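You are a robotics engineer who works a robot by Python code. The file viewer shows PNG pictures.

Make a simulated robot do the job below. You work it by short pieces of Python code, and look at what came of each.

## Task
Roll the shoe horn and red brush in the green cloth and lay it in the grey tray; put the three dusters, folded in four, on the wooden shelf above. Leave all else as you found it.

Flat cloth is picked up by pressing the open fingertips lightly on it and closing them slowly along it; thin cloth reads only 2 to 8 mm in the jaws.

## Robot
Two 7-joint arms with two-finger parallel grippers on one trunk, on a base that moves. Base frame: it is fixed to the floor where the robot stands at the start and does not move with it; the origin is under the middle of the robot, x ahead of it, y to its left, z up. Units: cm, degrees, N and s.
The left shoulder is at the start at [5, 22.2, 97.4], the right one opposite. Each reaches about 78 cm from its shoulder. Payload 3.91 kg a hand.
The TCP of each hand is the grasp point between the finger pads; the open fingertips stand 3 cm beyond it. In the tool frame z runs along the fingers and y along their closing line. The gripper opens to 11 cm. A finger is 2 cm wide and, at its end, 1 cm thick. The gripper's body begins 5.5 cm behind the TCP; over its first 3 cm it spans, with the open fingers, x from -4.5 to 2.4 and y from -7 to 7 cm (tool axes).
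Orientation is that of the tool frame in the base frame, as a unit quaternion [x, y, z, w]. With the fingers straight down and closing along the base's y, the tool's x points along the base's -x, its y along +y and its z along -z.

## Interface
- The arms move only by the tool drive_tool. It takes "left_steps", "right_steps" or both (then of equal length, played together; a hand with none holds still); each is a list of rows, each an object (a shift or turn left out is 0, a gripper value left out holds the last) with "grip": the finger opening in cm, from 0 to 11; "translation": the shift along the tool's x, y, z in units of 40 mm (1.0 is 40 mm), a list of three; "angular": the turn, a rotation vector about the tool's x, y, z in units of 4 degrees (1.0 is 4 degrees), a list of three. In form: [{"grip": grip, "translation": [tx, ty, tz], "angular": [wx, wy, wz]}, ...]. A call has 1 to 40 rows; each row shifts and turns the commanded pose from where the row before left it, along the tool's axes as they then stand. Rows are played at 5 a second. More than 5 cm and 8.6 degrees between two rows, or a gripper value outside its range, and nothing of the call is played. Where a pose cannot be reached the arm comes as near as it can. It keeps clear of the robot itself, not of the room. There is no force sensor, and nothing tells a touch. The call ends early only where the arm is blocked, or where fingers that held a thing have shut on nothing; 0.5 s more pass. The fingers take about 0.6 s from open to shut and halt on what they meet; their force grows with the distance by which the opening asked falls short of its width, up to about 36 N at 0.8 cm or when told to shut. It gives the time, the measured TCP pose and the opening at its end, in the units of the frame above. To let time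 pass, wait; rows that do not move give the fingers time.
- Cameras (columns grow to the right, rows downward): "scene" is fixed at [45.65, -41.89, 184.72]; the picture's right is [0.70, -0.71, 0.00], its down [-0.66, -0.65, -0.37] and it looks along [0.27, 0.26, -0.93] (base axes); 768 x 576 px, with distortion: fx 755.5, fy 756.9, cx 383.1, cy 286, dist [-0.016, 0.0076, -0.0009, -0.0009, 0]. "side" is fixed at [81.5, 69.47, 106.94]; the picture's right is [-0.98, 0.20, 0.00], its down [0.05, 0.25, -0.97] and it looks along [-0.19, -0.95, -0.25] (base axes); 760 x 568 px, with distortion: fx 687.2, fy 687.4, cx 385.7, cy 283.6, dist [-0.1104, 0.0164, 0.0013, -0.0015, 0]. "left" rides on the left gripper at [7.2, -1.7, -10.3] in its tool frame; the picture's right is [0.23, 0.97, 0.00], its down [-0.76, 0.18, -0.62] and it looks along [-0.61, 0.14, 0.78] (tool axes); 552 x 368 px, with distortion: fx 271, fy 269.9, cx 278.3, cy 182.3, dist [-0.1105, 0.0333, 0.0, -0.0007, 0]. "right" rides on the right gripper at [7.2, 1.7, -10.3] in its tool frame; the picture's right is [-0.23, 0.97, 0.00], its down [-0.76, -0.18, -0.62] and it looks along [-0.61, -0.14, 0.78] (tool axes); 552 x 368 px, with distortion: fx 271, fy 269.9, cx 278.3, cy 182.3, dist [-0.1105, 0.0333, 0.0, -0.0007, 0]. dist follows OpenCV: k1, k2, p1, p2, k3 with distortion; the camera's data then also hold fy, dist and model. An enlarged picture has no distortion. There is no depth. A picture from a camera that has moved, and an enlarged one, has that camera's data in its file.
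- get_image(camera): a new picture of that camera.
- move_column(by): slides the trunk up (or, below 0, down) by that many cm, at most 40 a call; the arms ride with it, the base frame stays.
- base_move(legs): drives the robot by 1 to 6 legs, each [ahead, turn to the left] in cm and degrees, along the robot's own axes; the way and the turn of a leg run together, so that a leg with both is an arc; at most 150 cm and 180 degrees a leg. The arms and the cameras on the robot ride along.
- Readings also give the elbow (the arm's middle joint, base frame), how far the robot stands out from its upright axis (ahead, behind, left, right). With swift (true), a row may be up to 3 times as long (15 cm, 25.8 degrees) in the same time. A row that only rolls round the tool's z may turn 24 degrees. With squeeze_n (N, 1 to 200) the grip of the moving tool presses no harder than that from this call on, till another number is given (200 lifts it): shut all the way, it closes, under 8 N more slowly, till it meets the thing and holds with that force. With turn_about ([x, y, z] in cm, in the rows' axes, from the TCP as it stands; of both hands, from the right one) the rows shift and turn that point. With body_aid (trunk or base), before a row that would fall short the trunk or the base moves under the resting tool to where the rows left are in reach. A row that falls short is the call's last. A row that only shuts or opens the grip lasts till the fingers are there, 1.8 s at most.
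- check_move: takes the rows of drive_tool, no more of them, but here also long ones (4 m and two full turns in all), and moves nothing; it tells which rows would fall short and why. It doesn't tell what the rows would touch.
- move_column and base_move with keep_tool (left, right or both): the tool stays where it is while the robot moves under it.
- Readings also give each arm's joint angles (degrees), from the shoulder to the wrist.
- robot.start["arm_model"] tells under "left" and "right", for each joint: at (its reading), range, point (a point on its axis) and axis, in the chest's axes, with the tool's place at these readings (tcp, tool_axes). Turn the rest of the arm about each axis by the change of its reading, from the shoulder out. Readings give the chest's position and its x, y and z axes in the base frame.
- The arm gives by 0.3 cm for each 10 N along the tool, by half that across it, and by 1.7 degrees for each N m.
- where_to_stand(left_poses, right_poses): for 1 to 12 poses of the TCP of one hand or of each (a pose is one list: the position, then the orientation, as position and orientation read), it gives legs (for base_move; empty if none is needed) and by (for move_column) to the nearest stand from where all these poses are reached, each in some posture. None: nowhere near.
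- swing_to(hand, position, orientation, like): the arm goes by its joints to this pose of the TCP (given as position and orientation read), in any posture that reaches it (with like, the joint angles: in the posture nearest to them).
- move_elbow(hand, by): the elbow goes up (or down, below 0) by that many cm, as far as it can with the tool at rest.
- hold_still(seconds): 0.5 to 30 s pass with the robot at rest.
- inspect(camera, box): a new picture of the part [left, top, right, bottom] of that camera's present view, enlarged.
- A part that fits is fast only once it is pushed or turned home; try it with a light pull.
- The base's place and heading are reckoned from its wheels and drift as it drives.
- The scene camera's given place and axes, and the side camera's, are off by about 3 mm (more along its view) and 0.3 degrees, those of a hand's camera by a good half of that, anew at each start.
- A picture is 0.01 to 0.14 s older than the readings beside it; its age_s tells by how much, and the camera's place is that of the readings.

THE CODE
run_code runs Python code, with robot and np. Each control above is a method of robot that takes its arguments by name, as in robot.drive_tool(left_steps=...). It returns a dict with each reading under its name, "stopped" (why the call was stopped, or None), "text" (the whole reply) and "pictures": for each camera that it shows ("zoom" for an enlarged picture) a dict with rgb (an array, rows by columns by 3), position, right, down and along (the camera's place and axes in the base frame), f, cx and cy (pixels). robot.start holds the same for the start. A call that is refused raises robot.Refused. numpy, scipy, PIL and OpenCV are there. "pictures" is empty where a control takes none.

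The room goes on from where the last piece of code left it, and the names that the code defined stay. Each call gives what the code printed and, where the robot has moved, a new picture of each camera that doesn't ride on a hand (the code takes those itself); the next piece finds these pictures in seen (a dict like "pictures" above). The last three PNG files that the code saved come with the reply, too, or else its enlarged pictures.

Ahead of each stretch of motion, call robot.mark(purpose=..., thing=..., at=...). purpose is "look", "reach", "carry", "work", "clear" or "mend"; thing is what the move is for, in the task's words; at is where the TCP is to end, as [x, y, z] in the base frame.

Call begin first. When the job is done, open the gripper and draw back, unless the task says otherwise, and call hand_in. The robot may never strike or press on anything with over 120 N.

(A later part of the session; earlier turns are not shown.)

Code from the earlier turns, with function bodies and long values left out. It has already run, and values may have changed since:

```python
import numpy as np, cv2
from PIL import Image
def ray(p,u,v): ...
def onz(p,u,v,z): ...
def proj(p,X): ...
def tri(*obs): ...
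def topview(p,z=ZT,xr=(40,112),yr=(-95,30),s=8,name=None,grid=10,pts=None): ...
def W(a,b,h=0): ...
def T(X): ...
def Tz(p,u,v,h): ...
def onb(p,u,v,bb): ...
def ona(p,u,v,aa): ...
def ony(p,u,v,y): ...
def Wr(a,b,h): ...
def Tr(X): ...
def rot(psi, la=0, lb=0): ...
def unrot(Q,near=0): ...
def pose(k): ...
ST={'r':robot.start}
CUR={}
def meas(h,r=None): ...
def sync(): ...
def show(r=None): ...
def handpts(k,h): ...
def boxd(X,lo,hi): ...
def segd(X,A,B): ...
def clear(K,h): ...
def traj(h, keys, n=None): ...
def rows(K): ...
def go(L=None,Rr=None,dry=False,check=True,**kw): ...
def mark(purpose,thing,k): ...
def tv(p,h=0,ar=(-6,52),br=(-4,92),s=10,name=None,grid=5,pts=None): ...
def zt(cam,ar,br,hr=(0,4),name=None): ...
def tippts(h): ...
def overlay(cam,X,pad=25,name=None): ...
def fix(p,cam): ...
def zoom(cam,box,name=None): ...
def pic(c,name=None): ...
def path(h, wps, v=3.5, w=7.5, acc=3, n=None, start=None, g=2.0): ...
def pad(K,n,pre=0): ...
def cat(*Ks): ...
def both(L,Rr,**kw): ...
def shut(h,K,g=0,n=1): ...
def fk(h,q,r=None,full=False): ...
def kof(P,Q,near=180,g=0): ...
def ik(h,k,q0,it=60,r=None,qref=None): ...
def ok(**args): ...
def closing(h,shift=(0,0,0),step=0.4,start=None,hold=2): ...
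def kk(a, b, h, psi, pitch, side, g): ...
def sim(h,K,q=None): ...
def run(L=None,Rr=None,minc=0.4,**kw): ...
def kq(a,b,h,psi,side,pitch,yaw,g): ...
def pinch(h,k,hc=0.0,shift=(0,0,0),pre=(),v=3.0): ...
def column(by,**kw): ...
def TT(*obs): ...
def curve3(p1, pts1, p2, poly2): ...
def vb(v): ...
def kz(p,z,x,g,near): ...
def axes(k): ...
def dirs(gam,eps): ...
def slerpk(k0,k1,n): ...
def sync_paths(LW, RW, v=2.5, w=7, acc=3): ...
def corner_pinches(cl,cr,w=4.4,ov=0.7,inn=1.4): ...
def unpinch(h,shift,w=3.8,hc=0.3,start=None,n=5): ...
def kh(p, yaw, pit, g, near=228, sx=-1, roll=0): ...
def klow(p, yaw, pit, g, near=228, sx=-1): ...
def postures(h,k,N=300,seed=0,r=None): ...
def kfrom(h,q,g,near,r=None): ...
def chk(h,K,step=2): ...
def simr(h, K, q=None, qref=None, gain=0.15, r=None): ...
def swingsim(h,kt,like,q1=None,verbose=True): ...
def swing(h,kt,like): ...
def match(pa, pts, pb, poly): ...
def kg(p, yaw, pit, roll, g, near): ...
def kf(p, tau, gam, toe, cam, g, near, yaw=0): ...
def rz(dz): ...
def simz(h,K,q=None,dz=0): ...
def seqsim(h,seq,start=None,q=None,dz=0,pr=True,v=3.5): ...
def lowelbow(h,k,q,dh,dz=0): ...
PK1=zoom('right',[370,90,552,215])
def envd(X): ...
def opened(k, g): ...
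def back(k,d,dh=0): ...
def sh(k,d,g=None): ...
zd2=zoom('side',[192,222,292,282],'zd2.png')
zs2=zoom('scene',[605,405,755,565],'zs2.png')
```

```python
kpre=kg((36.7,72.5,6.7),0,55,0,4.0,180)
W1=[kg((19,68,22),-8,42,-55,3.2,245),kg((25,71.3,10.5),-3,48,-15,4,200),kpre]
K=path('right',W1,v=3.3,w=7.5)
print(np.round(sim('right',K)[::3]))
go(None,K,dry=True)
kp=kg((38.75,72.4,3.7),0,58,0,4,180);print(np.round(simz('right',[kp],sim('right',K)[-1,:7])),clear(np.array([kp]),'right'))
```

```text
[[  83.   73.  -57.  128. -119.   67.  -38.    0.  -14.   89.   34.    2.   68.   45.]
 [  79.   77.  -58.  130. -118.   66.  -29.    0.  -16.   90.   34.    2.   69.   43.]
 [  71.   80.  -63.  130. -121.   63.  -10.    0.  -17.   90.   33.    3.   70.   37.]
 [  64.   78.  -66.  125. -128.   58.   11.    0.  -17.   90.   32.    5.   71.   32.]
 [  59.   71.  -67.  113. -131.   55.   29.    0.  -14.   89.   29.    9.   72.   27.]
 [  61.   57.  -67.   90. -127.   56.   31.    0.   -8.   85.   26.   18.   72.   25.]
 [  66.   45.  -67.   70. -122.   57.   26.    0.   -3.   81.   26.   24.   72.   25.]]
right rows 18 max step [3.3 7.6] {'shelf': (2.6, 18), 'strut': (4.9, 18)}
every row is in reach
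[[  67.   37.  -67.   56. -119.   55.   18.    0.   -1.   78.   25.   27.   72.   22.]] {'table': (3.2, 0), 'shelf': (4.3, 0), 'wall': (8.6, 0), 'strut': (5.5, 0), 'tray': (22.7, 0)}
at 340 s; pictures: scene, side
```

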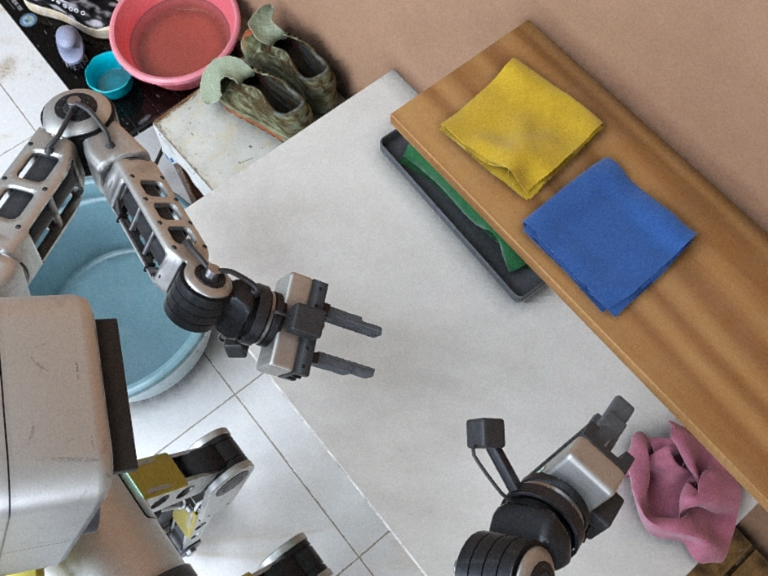

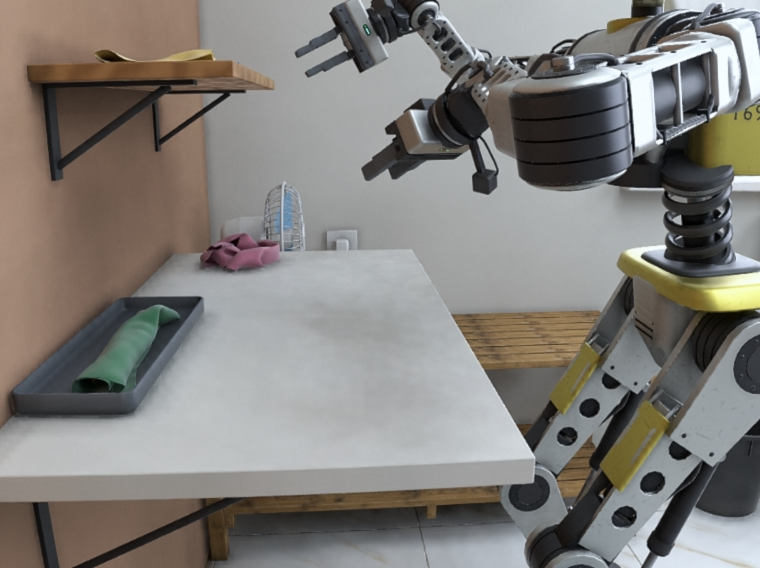

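```python
mark('reach','pink duster',kp)
run(None,K);show()
r_=pic('right','r.png');zr=zoom('right',[200,20,400,180],'zr.png');z5=zoom('side',[192,222,262,276],'z5.png')
```

```text
right rows 18 max step [3.3 7.6] {'shelf': (2.6, 18), 'strut': (4.9, 18)}
left tip [ 10.56  42.07  19.98 309.82 -40.3  -44.59   4.  ] j [72.7, 40.4, -82.3, 138.2, 29.8, -59.5, 57.2] elb [-1.   -0.79 27.7 ]
right tip [ 36.81  72.41   6.91 180.25 -34.98   0.2    4.05] j [64.0, 44.0, -63.6, 69.2, -123.5, 57.9, 24.2] elb [-3.36 80.9  25.4 ]
clock 344.3 stopped None chest [-29.04  39.18  34.54]
at 344 s; pictures: scene, side, r.png, zr.png, z5.png
```

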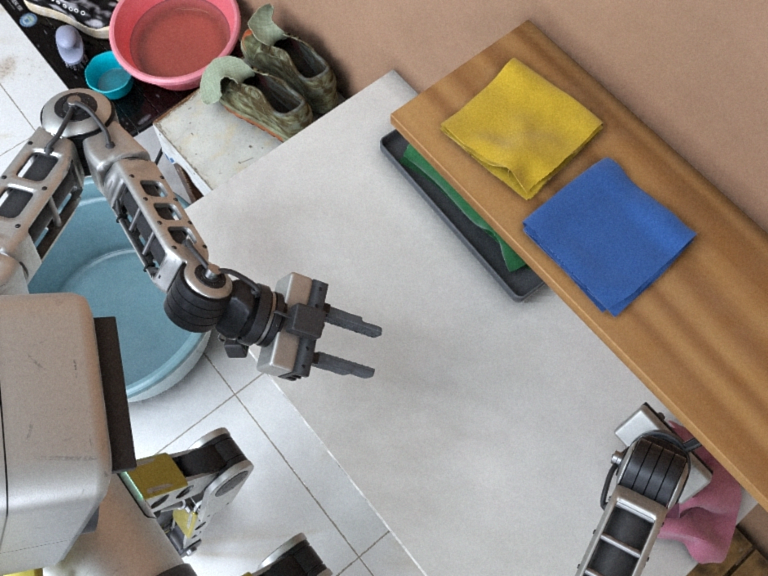

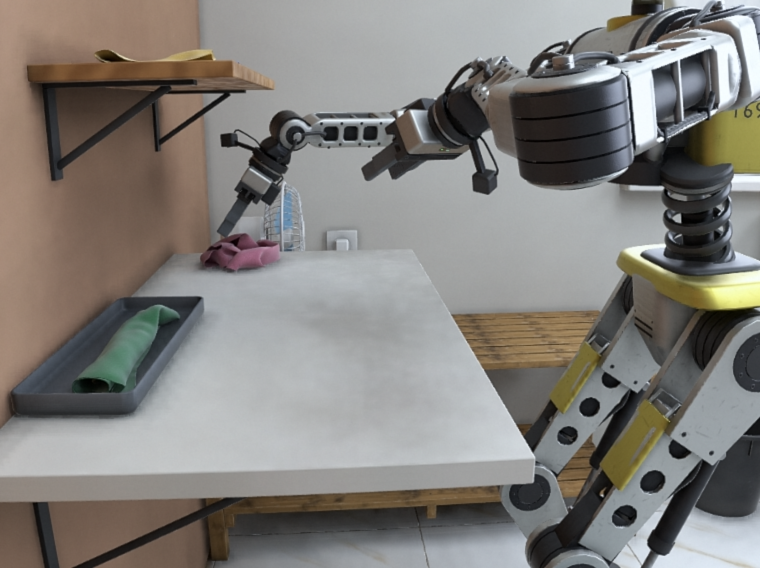

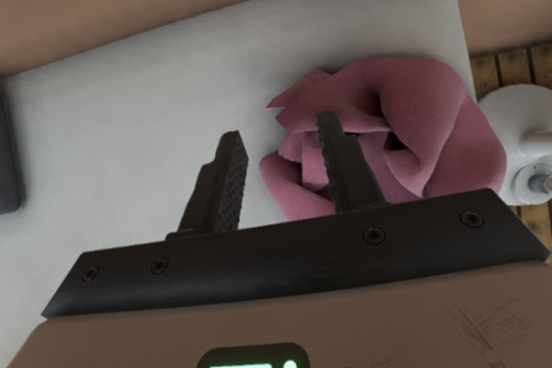

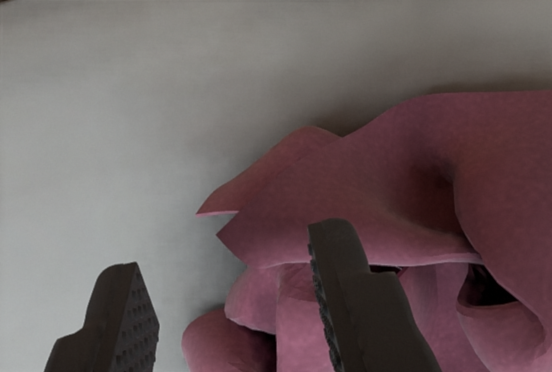

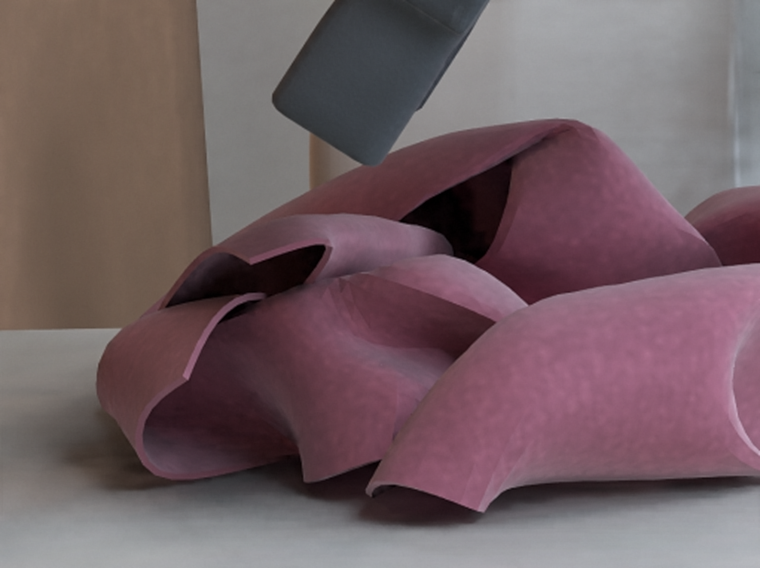

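```python
print('T1',TT((z5,249,263),(zr,216,236)),'T2',TT((z5,187,378),(zr,195,214)))
print('near hem',TT((z5,328,246),(zr,247,266)))
print('tip seen',np.round(onb(z5,270,102,69.4),2),np.round(onb(z5,372,168,69.4),2))
print('roof top',np.round(match(z5,[(290,222),(350,213),(410,222)],zr,[(230,225),(280,222),(340,225),(400,235),(460,245)]),1))
```

```text
T1 (array([38.3 , 72.23,  4.22]), [0.03, 0.03]) T2 (array([39.42, 71.48,  2.39]), [0.1, 0.1])
near hem (array([37.14, 73.  ,  4.35]), [0.11, 0.11])
tip seen [37.27 69.4   7.54] [35.65 69.4   6.39]
roof top [[38.  75.3  4.3  0. ]
 [37.3 77.5  4.1  0. ]
 [36.6 79.3  3.5  0.1]]
at 344 s; pictures: none, as the robot has not moved
```

```python
def kfin(Rp,g,psi=180,pit=-32,side=-13):
    k=np.array(kk(0,0,0,psi,pit,side,g));y=axes(k)[1];y=y*np.sign(y[1]);k[:3]=np.array(Rp)-y*g/2;return k
Rp=np.array([38.6,74.6,3.8])
k1=kfin(Rp+[-0.6,0,1.3],4.0);k2=kfin(Rp,4.0)
K0=path('right',[tuple(k1)+(1.2,),tuple(k2)+(0.7,)],v=1.2,w=5,acc=2)
K1=np.array([kfin(Rp,g) for g in np.linspace(4,0,9)])
K=cat(pad(K0,len(K0)),pad(K1,10))
print(np.round(K[[len(K0),-1]],2))
run(None,K,minc=1.0,squeeze_n=16);show()
zr=zoom('right',[200,60,400,220],'zr.png');z5=zoom('side',[192,222,262,276],'z5.png')
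```

```text
[[ 38.84  72.65   3.42 176.26 -31.43 -13.69   4.  ]
 [ 38.6   74.6    3.8  176.26 -31.43 -13.69   0.  ]]
right rows 18 max step [0.9 4.9] {'table': (2.3, 7), 'shelf': (2.5, 1), 'strut': (4.9, 0)}
left tip [ 10.56  42.06  19.98 309.82 -40.3  -44.59   4.  ] j [72.7, 40.5, -82.3, 138.2, 29.8, -59.4, 57.2] elb [-1.   -0.79 27.7 ]
right tip [ 38.75  74.66   4.01 176.4  -31.77 -13.63   0.15] j [66.7, 35.0, -68.8, 56.3, -135.2, 60.7, 29.7] elb [-0.48 77.05 25.1 ]
clock 348.0 stopped None chest [-29.05  39.19  34.54]
at 348 s; pictures: scene, side, zr.png, z5.png
```

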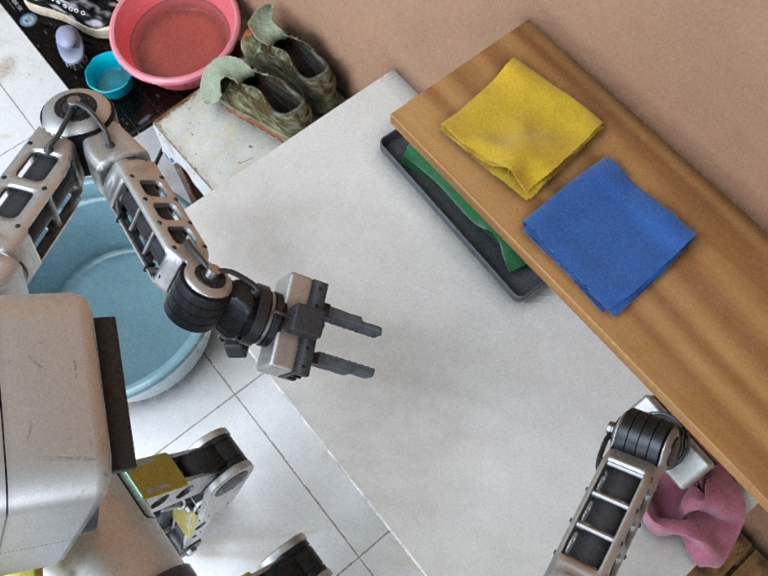

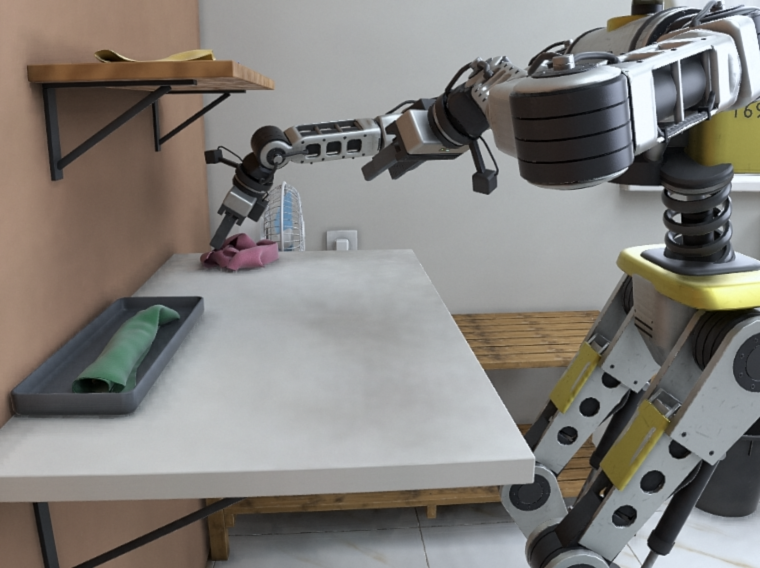

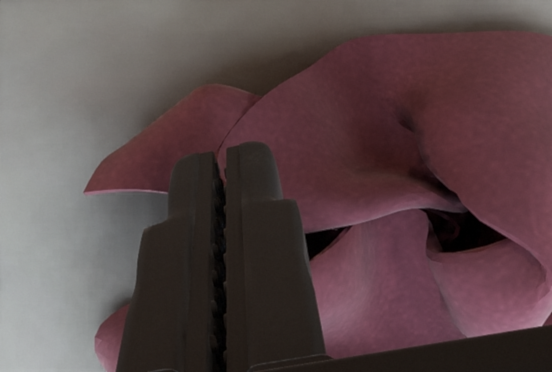

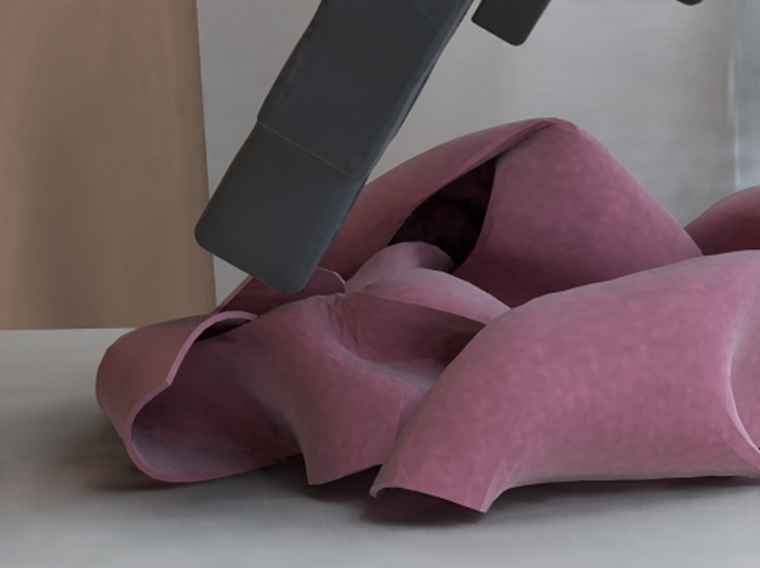

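```python
kh_=kg((19.5,57,39),-62,64,18,0,225)
K=path('right',[kk(37.3,74.5,6.2,180,-35,-9,0)+(1.2,),kk(28,72.5,9.5,185,-38,0,0)+(2.6,),kg((19,66,20),-25,56,15,0,200),kg((18.5,60,31),-50,61,18,0,215),kh_],v=3.2,w=7)
print(np.round(sim('right',K)[::3]))
mark('carry','pink duster',kh_)
run(None,pad(K,len(K)+4),minc=1.0);show()
zl=zoom('left',[130,0,400,230],'zl.png');zd2=zt('side',(6,30),(46,62),(-1,42),'zd2.png');r_=pic('right','r.png')
```

```text
[[  67.   35.  -69.   56. -135.   61.   30.    0.   -1.   77.   25.   27.   70.   22.]
 [  66.   39.  -68.   63. -134.   61.   31.    0.   -2.   79.   25.   26.   71.   23.]
 [  61.   53.  -65.   85. -131.   60.   34.    0.   -7.   84.   26.   19.   72.   25.]
 [  58.   67.  -62.  107. -123.   60.   36.    0.  -12.   88.   28.   12.   73.   29.]
 [  64.   73.  -57.  118. -106.   69.   35.    0.  -14.   89.   31.    8.   72.   36.]
 [  76.   63.  -52.  111.  -90.   85.   25.    0.   -9.   87.   32.   10.   70.   45.]
 [  91.   48.  -51.   95.  -82.  101.   13.    0.   -3.   83.   36.   13.   67.   54.]
 [  98.   40.  -52.   84.  -80.  108.    7.    0.   -1.   79.   39.   15.   66.   59.]]
right rows 26 max step [3.4 6.7] {'table': (3.1, 0), 'shelf': (3.0, 4), 'strut': (5.1, 4)}
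left tip [ 10.56  42.06  19.97 309.82 -40.3  -44.59   4.  ] j [72.7, 40.5, -82.3, 138.2, 29.8, -59.4, 57.2] elb [-1.   -0.79 27.7 ]
right tip [ 19.52  56.94  39.21 224.11 -12.6   23.09   0.18] j [102.5, 42.3, -59.6, 84.1, -76.3, 103.7, 5.6] elb [-1.73 80.21 40.5 ]
clock 353.4 stopped None chest [-29.05  39.19  34.53]
at 355 s; pictures: scene, side, zl.png, zd2.png, r.png
```

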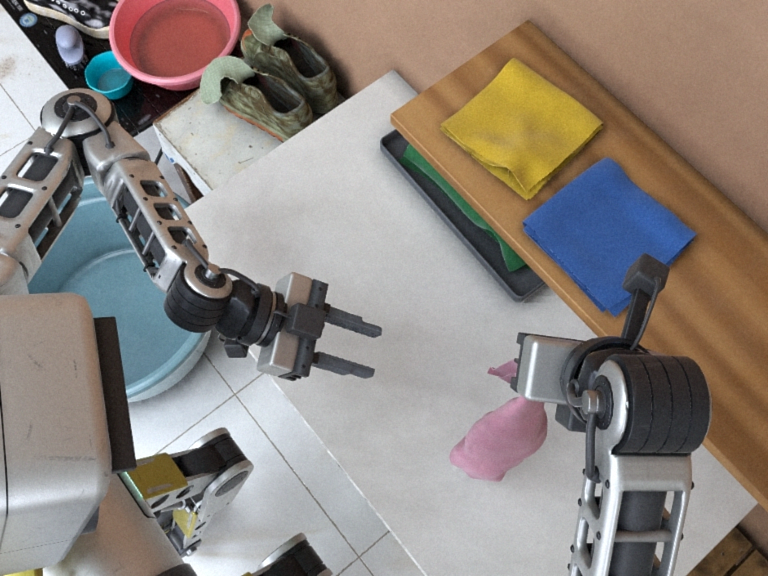

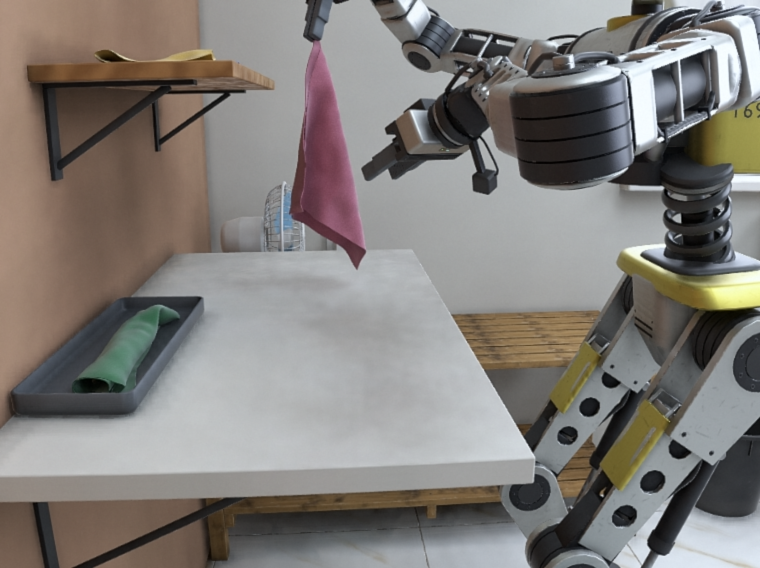

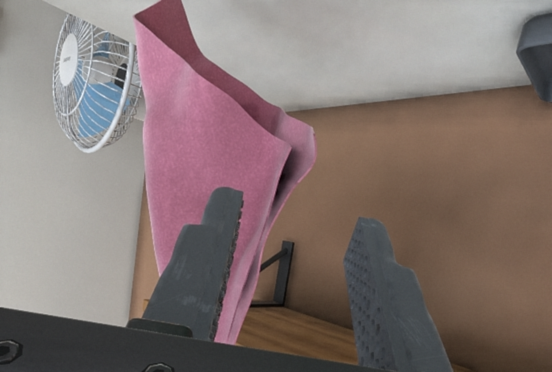

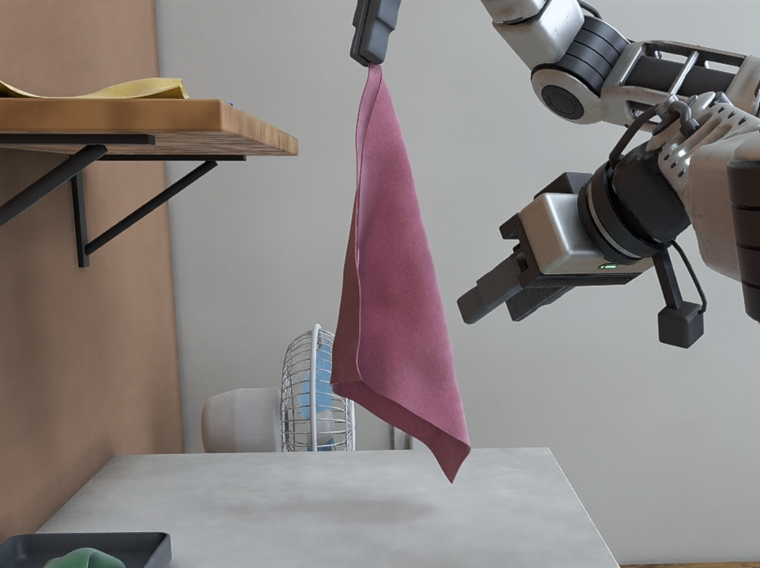

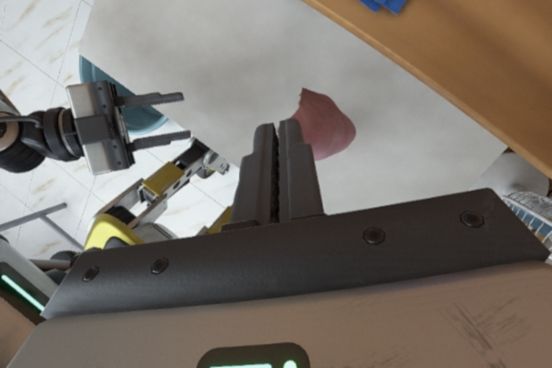

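```python
zd2=zoom('side',[265,150,375,250],'zd2.png');zl=zoom('left',[190,30,330,150],'zl.png');z5=zoom('side',[285,10,355,80],'z5.png')
```

```text
at 359 s; pictures: zd2.png, zl.png, z5.png
```

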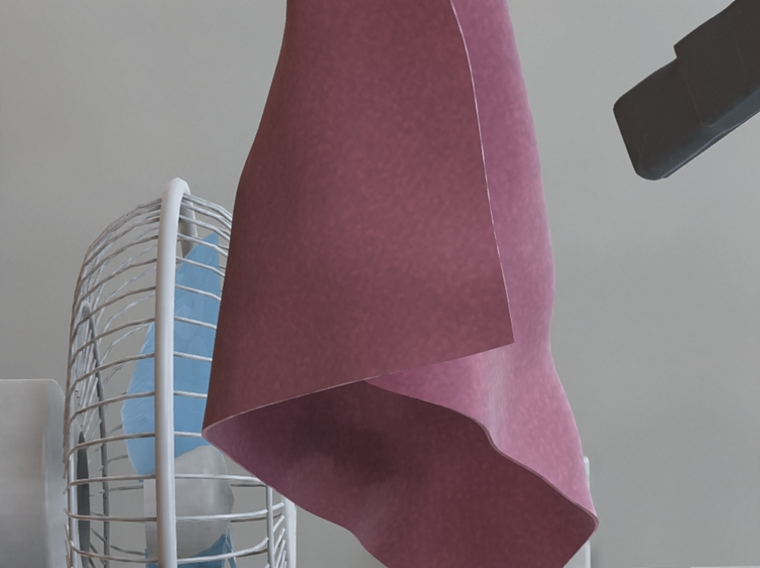

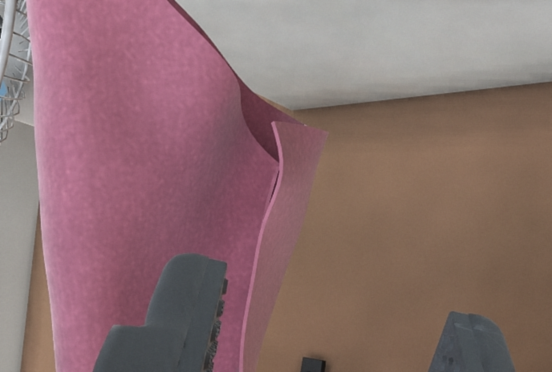

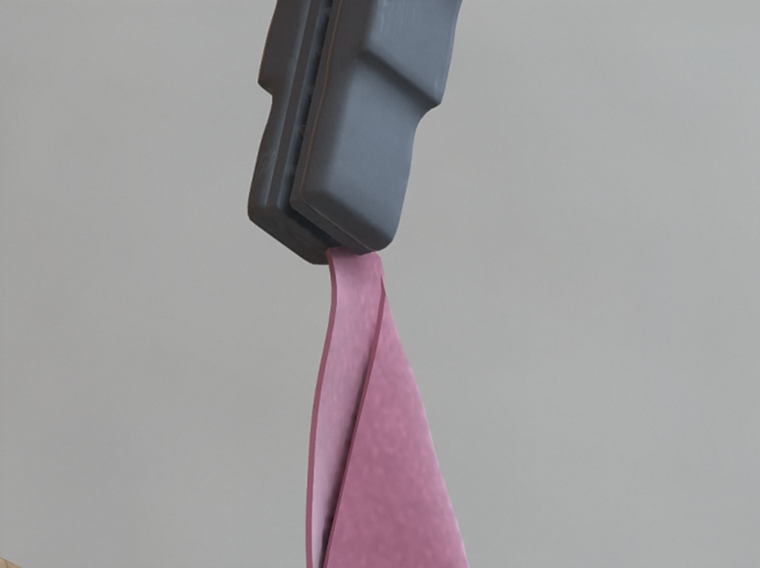

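```python
zs2=zoom('scene',[440,345,580,490],'zs2.png');zr=zoom('right',[240,70,380,175],'zr.png')
```

```text
at 361 s; pictures: zs2.png, zr.png
```

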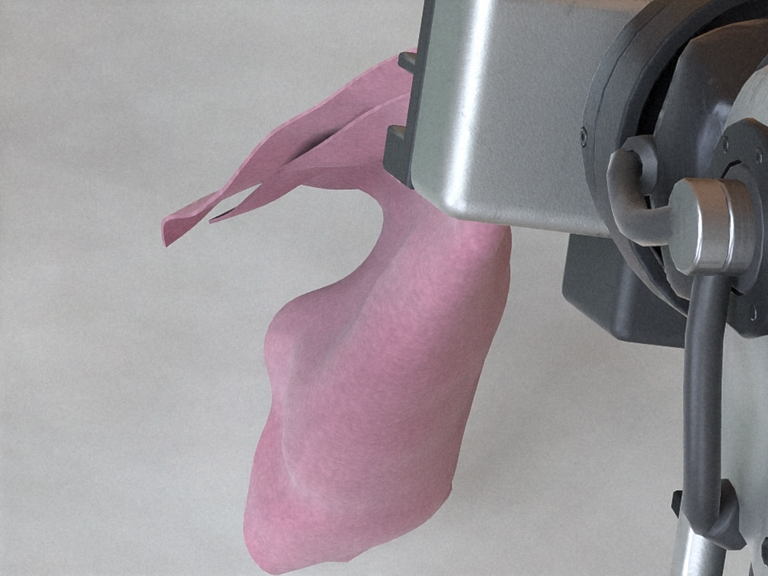

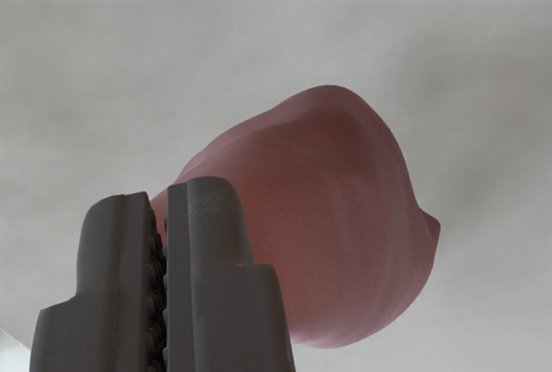

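```python
r=robot.hold_still(seconds=8);ST['r']=r;print(r['right_gripper_width'],r['clock'])
zd2=zoom('side',[255,140,385,275],'zd2.png');zl=zoom('left',[150,0,350,170],'zl.png');zs2=zoom('scene',[420,325,590,490],'zs2.png')
```

```text
0.18 368.9
at 369 s; pictures: scene, side, zd2.png, zl.png, zs2.png
```

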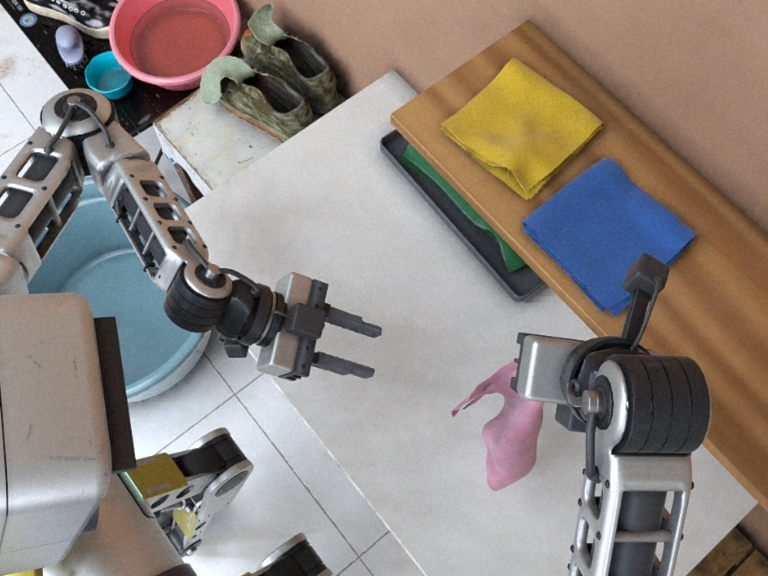

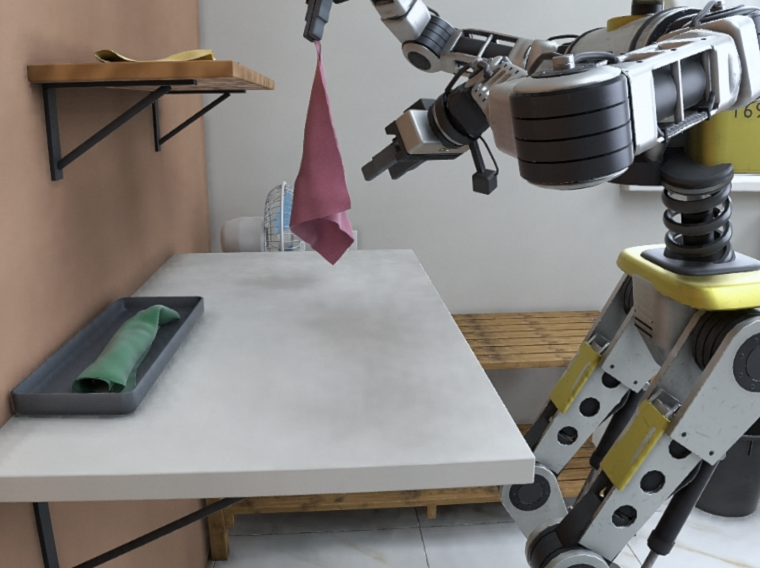

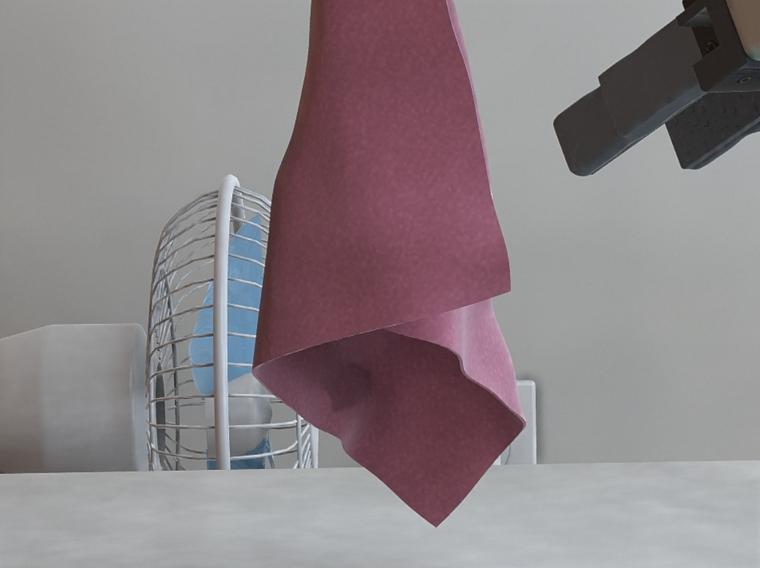

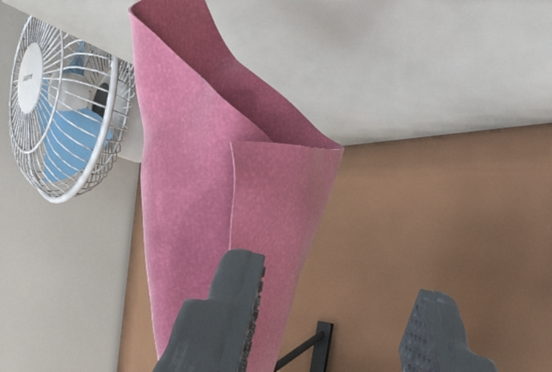

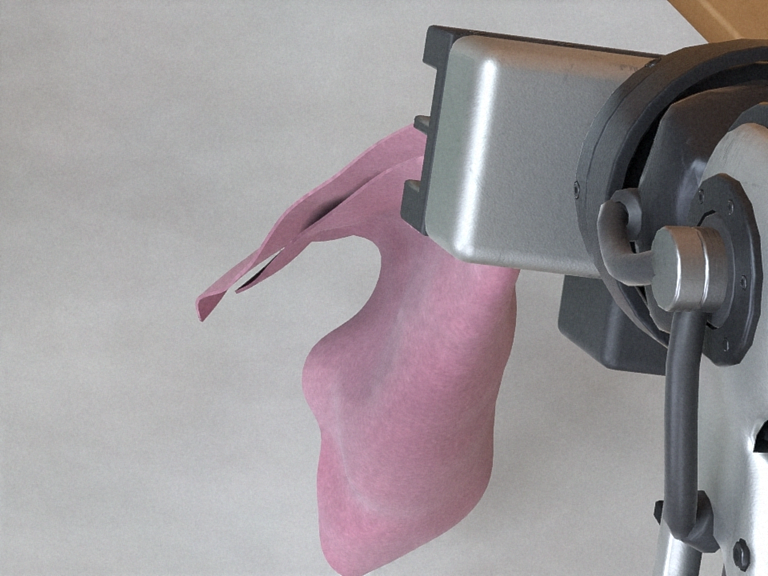

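```python
print('B',TT((zd2,510,291),(zl,232,142),(zs2,201,321)),TT((zd2,510,291),(zl,232,142)))
zs3=zoom('scene',[435,365,525,432],'zs3.png');zd3=zoom('side',[300,150,390,235],'zd3.png');zl3=zoom('left',[190,30,300,130],'zl3.png')
print(np.round(proj(zs3,[W(*TT((zd2,510,291),(zl,232,142),(zs2,201,321))[0])])),robot.hold_still(seconds=0.5)['clock'] if False else '')
```

```text
B (array([14.07, 53.06, 13.65]), [0.02, 0.07, 0.08]) (array([14.09, 52.96, 13.67]), [0.0, 0.0])
[[153. 442.]]
at 369 s; pictures: zs3.png, zd3.png, zl3.png
```

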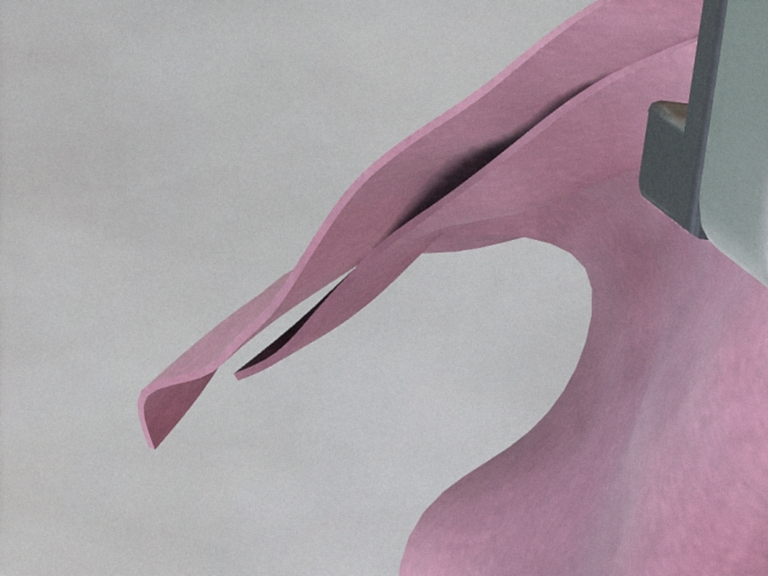

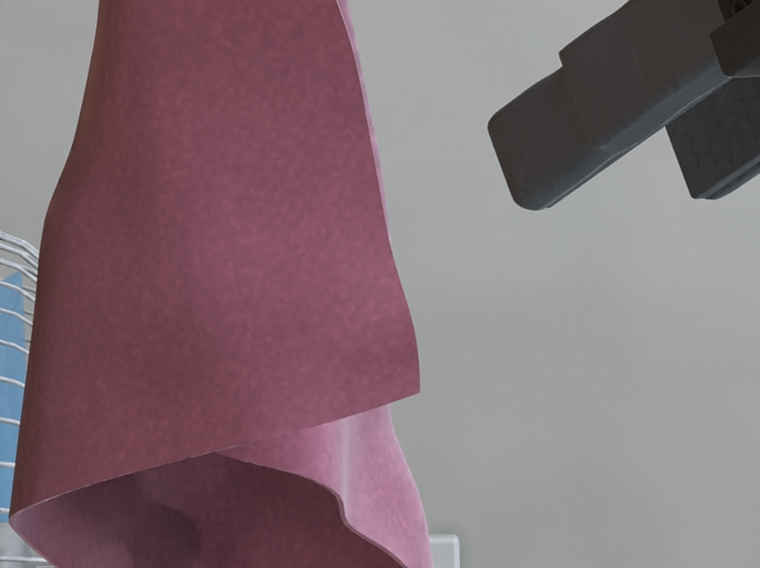

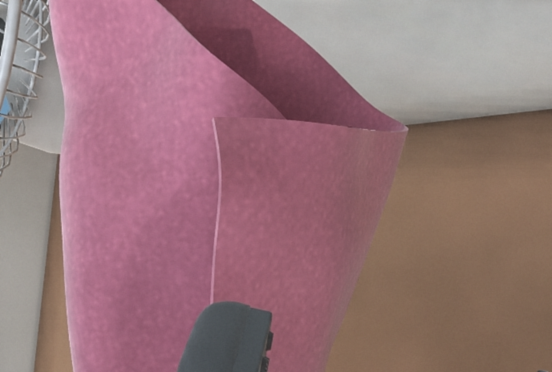

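```python
print('B',TT((zd3,420,392),(zl3,215,118),(zs3,154,448)))
hB=[(154,448),(141,405),(160,385),(216,368),(270,315),(310,250),(355,182),(420,128)]
print('B hem up',np.round(match(zd3,[(419,360),(413,320),(402,285),(390,245),(380,190),(365,110)],zs3,hB),2))
print('B hem up (left cam)',np.round(match(zl3,[(219,170),(218,220),(213,290)],zs3,hB),2))
print('B hem low',np.round(match(zd3,[(380,405),(330,420),(270,437),(215,452),(120,475)],zl3,[(215,118),(290,120),(350,127),(406,130)]),2))
A_=np.array([19.2,57.3,39.0])
for h_ in (13.5,14,14.5,15,16,17): P=Tz(zs3,238,377,h_);print(h_,np.round(P,2),round(np.linalg.norm(P-A_),1),np.round(proj(zd3,[W(*P)])),np.round(proj(zl3,[W(*P)])))
print('AB',np.linalg.norm(np.array([14.07,53.05,13.65])-A_))
hD=[(238,377),(300,335),(355,268),(420,215),(500,155),(560,105)]
print('D hem',np.round(match(zd3,[(387,215),(380,150),(368,90),(355,30)],zs3,hD),2))
```

```text
B (array([14.07, 53.09, 13.65]), [0.02, 0.07, 0.06])
B hem up [[14.08 52.73 14.46  0.  ]
 [14.21 52.69 15.39  0.  ]
 [14.44 52.88 16.16  0.  ]
 [14.7  53.16 17.05  0.  ]
 [14.9  53.28 18.28  0.  ]
 [15.21 53.4  20.08  0.  ]]
B hem up (left cam) [[14.17 52.65 14.93  0.  ]
 [14.51 52.89 16.07  0.  ]
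 [14.9  53.24 17.8   0.  ]]
B hem low [[14.97 53.52 13.32  0.  ]
 [16.13 54.03 12.91  0.  ]
 [17.53 55.02 12.37  0.  ]
 [18.83 56.21 11.84  0.  ]
 [21.2  59.51 10.78  0.  ]]
13.5 [15.7 53.1 13.5] 26.1 [[348. 400.]] [[262. 133.]]
14 [15.59 53.15 14.  ] 25.6 [[353. 378.]] [[255. 151.]]
14.5 [15.48 53.2  14.5 ] 25.1 [[357. 356.]] [[248. 170.]]
15 [15.36 53.26 15.  ] 24.6 [[362. 334.]] [[241. 188.]]
16 [15.14 53.36 16.  ] 23.7 [[371. 290.]] [[227. 224.]]
17 [14.91 53.47 17.  ] 22.7 [[380. 246.]] [[212. 260.]]
AB 26.210721088897955
D hem [[14.75 53.54 17.69  0.01]
 [14.88 53.74 19.14  0.  ]
 [15.13 53.93 20.49  0.  ]
 [15.4  53.98 21.83  0.  ]]
at 369 s; pictures: none, as the robot has not moved
```

```python
print('low hem',np.round(match(zd3,[(400,398),(380,405),(360,411)],zs3,[(154,448),(185,410),(216,368)]),2))
print('silh',[np.round(Tz(zs3,*uv,h_),2) for uv,h_ in [((180,360),14),((220,325),13.5),((290,272),13)]])
def kpad(Rp,yaw,pit,g):
    # Rp: tip of the pad on the right side
    k=np.array(kg((0,0,0),yaw,pit,-180,g,340));y=axes(k)[1];y=y*np.sign(y[1]);k[:3]=np.array(Rp)-y*g/2;return k
kpre=kpad((12.2,53.3,14.35),12,-2,2.4);print(np.round(kpre,1))
K=path('left',[kg((10.3,47.5,16.5),30,13,-180,3.2,325),kpre],v=2.2,w=7)
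S=sim('left',K);print(np.round(S[::2]))
seqsim('left',[kpad((16.5,52.85,14.35),12,-2,2.2)],K[-1],S[-1,:7])
go(K,dry=True)
```

```text
low hem [[14.52 53.03 13.55  0.  ]
 [14.98 52.92 13.41  0.  ]
 [15.45 52.8  13.29  0.  ]]
silh [array([15.1 , 52.43, 14.  ]), array([16.01, 52.35, 13.5 ]), array([17.45, 52.35, 13.  ])]
[ 12.4  52.1  14.4 348.  -90.  -19.1   2.4]
[[ 73.  41. -82. 138.  30. -59.  57.   0.  -1.  -1.  28.  -2.  28.  31.]
 [ 69.  38. -83. 139.  21. -63.  62.   0.  -1.   0.  26.  -3.  29.  30.]
 [ 60.  29. -86. 137.   0. -72.  69.   0.  -0.   4.  21.  -6.  32.  26.]
 [ 53.  21. -91. 131. -18. -80.  75.   0.  -1.   8.  17.  -8.  36.  22.]
 [ 48.  13. -94. 123. -32. -84.  79.   0.  -2.  12.  15.  -9.  40.  19.]
 [ 45.   5. -96. 112. -43. -89.  83.   0.  -3.  16.  13.  -9.  44.  16.]
 [ 44.   0. -97. 103. -48. -91.  85.   0.  -3.  19.  13.  -9.  47.  14.]]
[17 52 14] [ 47   1 -94  98 -45 -86  88   0  -2  18  14  -5  47  14] marg 22 minj6 85 dj 2 err 0.0
left rows 13 max step [1.6 5.2] {'table': (4.2, 13)}
every row is in reach
at 369 s; pictures: scene, side
```

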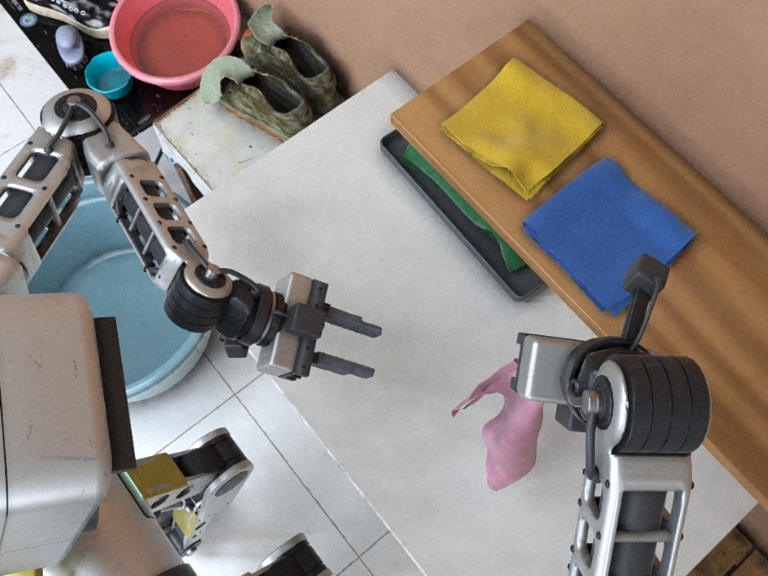

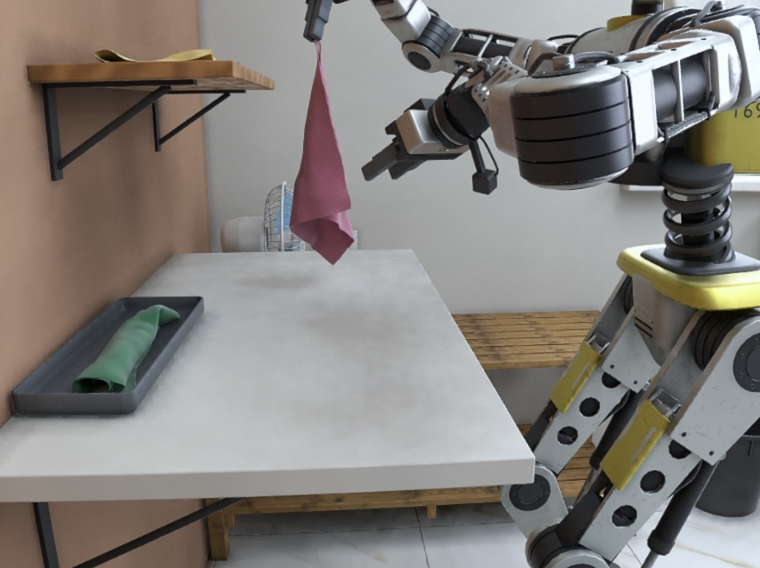

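```python
mark('reach','pink duster',kpad((16.5,52.85,14.35),12,-2,2.2))
run(K);show()
zl3=zoom('left',[200,40,360,200],'zl3.png');zs3=zoom('scene',[415,365,525,450],'zs3.png');zd3=zoom('side',[300,150,390,235],'zd3.png')
```

```text
left rows 13 max step [1.6 5.2] {'table': (4.2, 13)}
left tip [ 12.48  52.21  14.38 347.77 -89.96 -19.49   2.51] j [44.0, -0.5, -97.0, 102.0, -48.4, -91.5, 85.7] elb [-3.55 19.23 12.9 ]
right tip [ 19.52  56.95  39.19 224.11 -12.6   23.09   0.18] j [102.5, 42.3, -59.5, 84.0, -76.3, 103.8, 5.6] elb [-1.73 80.21 40.5 ]
clock 371.9 stopped None chest [-29.05  39.19  34.47]
at 372 s; pictures: scene, side, zl3.png, zs3.png, zd3.png
```

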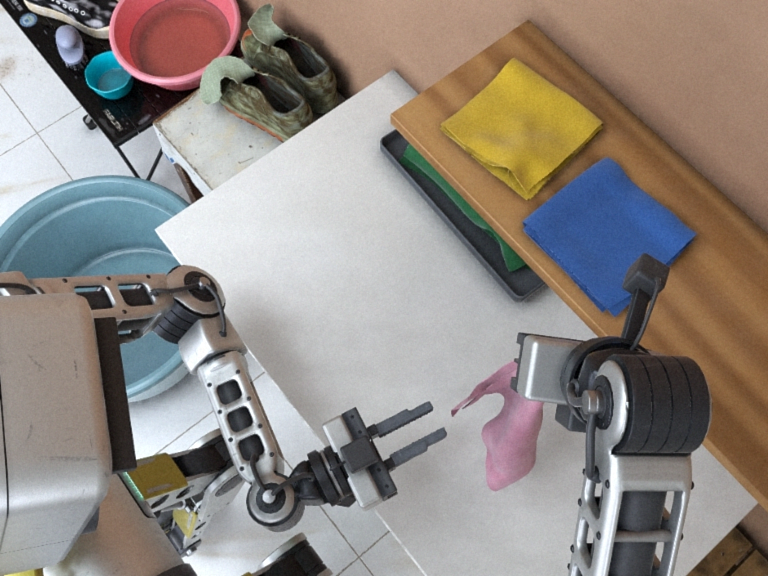

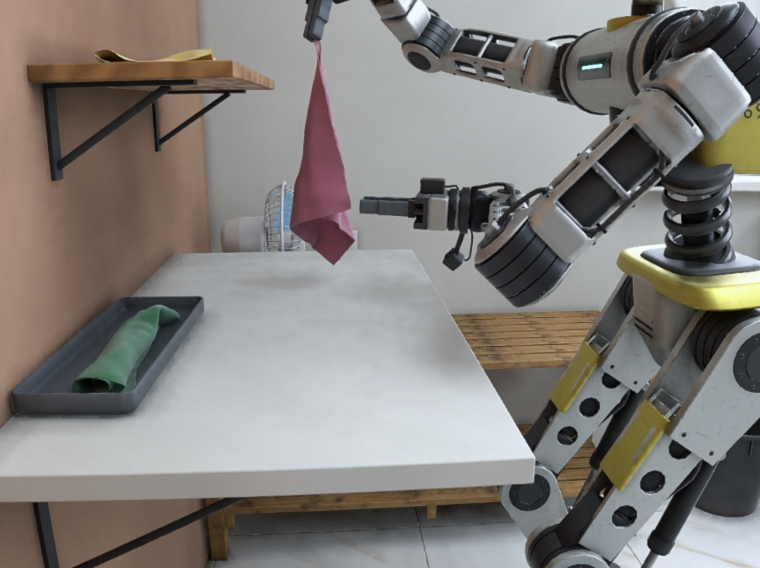

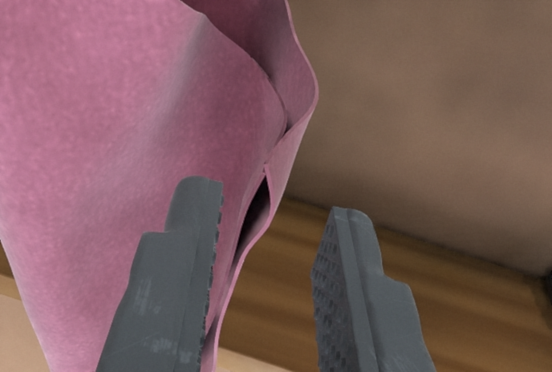

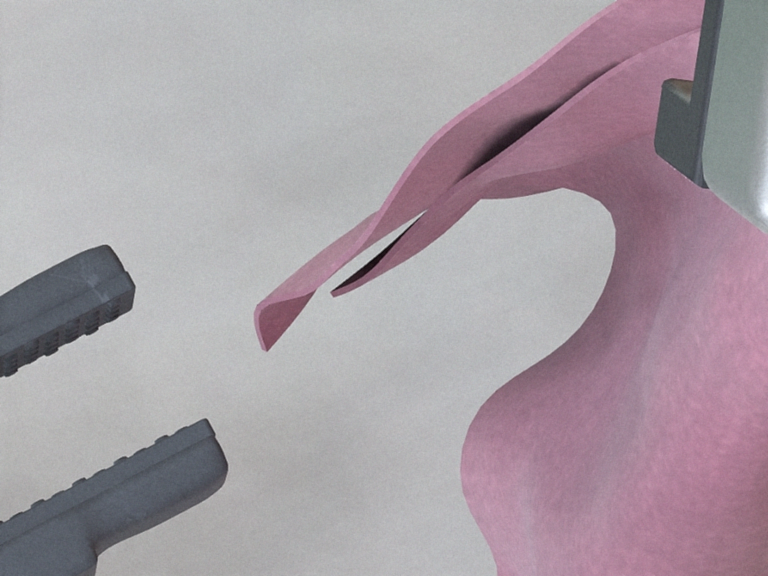

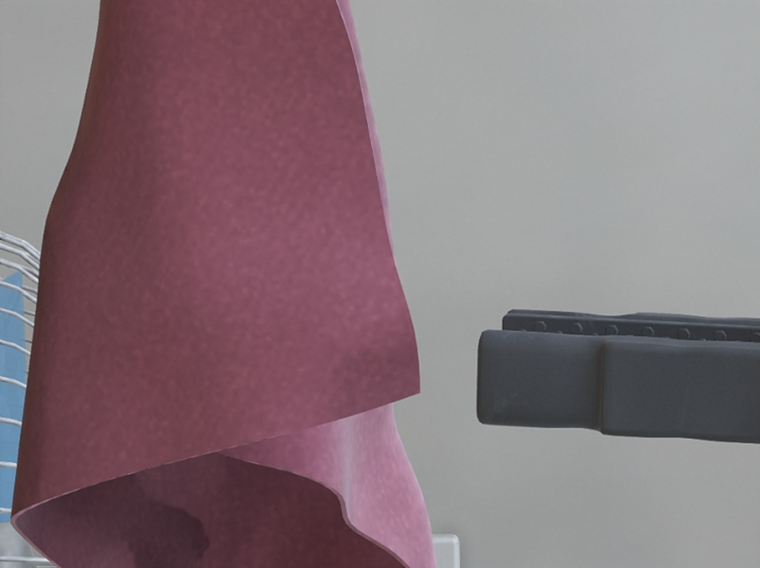

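```python
zl4=zoom('left',[245,75,305,155],'zl4.png')
print('B',TT((zs3,266,351),(zl3,267,171),(zd3,420,392)),'D',TT((zs3,332,293),(zl3,263,167)))
print('right pad top corner seen',TT((zs3,207,419),(zd3,505,312)))
k=meas('left');y=axes(k)[1];y=y*np.sign(y[1]);print('told',k[:3]+y*k[6]/2+[0,0,1])
```

```text
B (array([14.04, 52.91, 13.69]), [0.14, 0.14, 0.02]) D (array([15.52, 53.08, 14.32]), [0.0, 0.0])
right pad top corner seen (array([12.04, 53.5 , 15.44]), [0.02, 0.02])
told [12.21 53.43 15.38]
at 372 s; pictures: zl4.png
```

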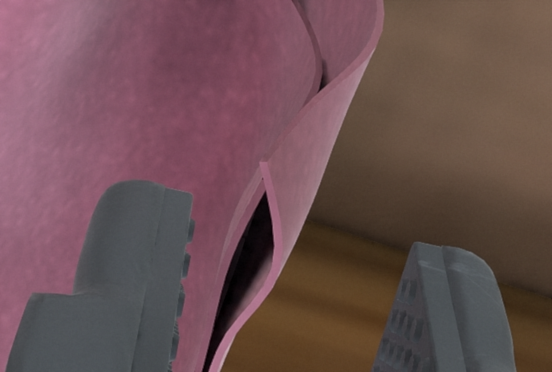

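```python
pts=[(13.0,53.25,2.4),(14.0,53.2,2.4),(14.55,53.1,2.4),(14.8,52.6,2.3),(15.3,52.3,2.0),(16.1,52.25,1.5),(16.6,52.25,0.8),(16.7,52.25,0),(16.7,52.25,0),(16.7,52.25,0)]
K=np.vstack([CUR['left']]+[kpad((a_,b_,14.35),12,-2,g) for a_,b_,g in pts])
run(K);show()
zl3=zoom('left',[200,40,360,200],'zl3.png');zs3=zoom('scene',[430,345,550,440],'zs3.png');zd3=zoom('side',[290,150,390,235],'zd3.png')
```

```text
left rows 10 max step [1. 0.] {'table': (3.9, 10)}
left tip [ 16.74  52.32  14.35 347.93 -90.1  -19.24   0.2 ] j [47.0, 0.1, -93.8, 96.9, -45.1, -85.5, 88.3] elb [-2.37 18.99 14.  ]
right tip [ 19.52  56.94  39.2  224.11 -12.6   23.09   0.18] j [102.6, 42.2, -59.5, 83.9, -76.2, 103.8, 5.6] elb [-1.73 80.21 40.5 ]
clock 374.8 stopped None chest [-29.05  39.19  34.41]
at 375 s; pictures: scene, side, zl3.png, zs3.png, zd3.png
```

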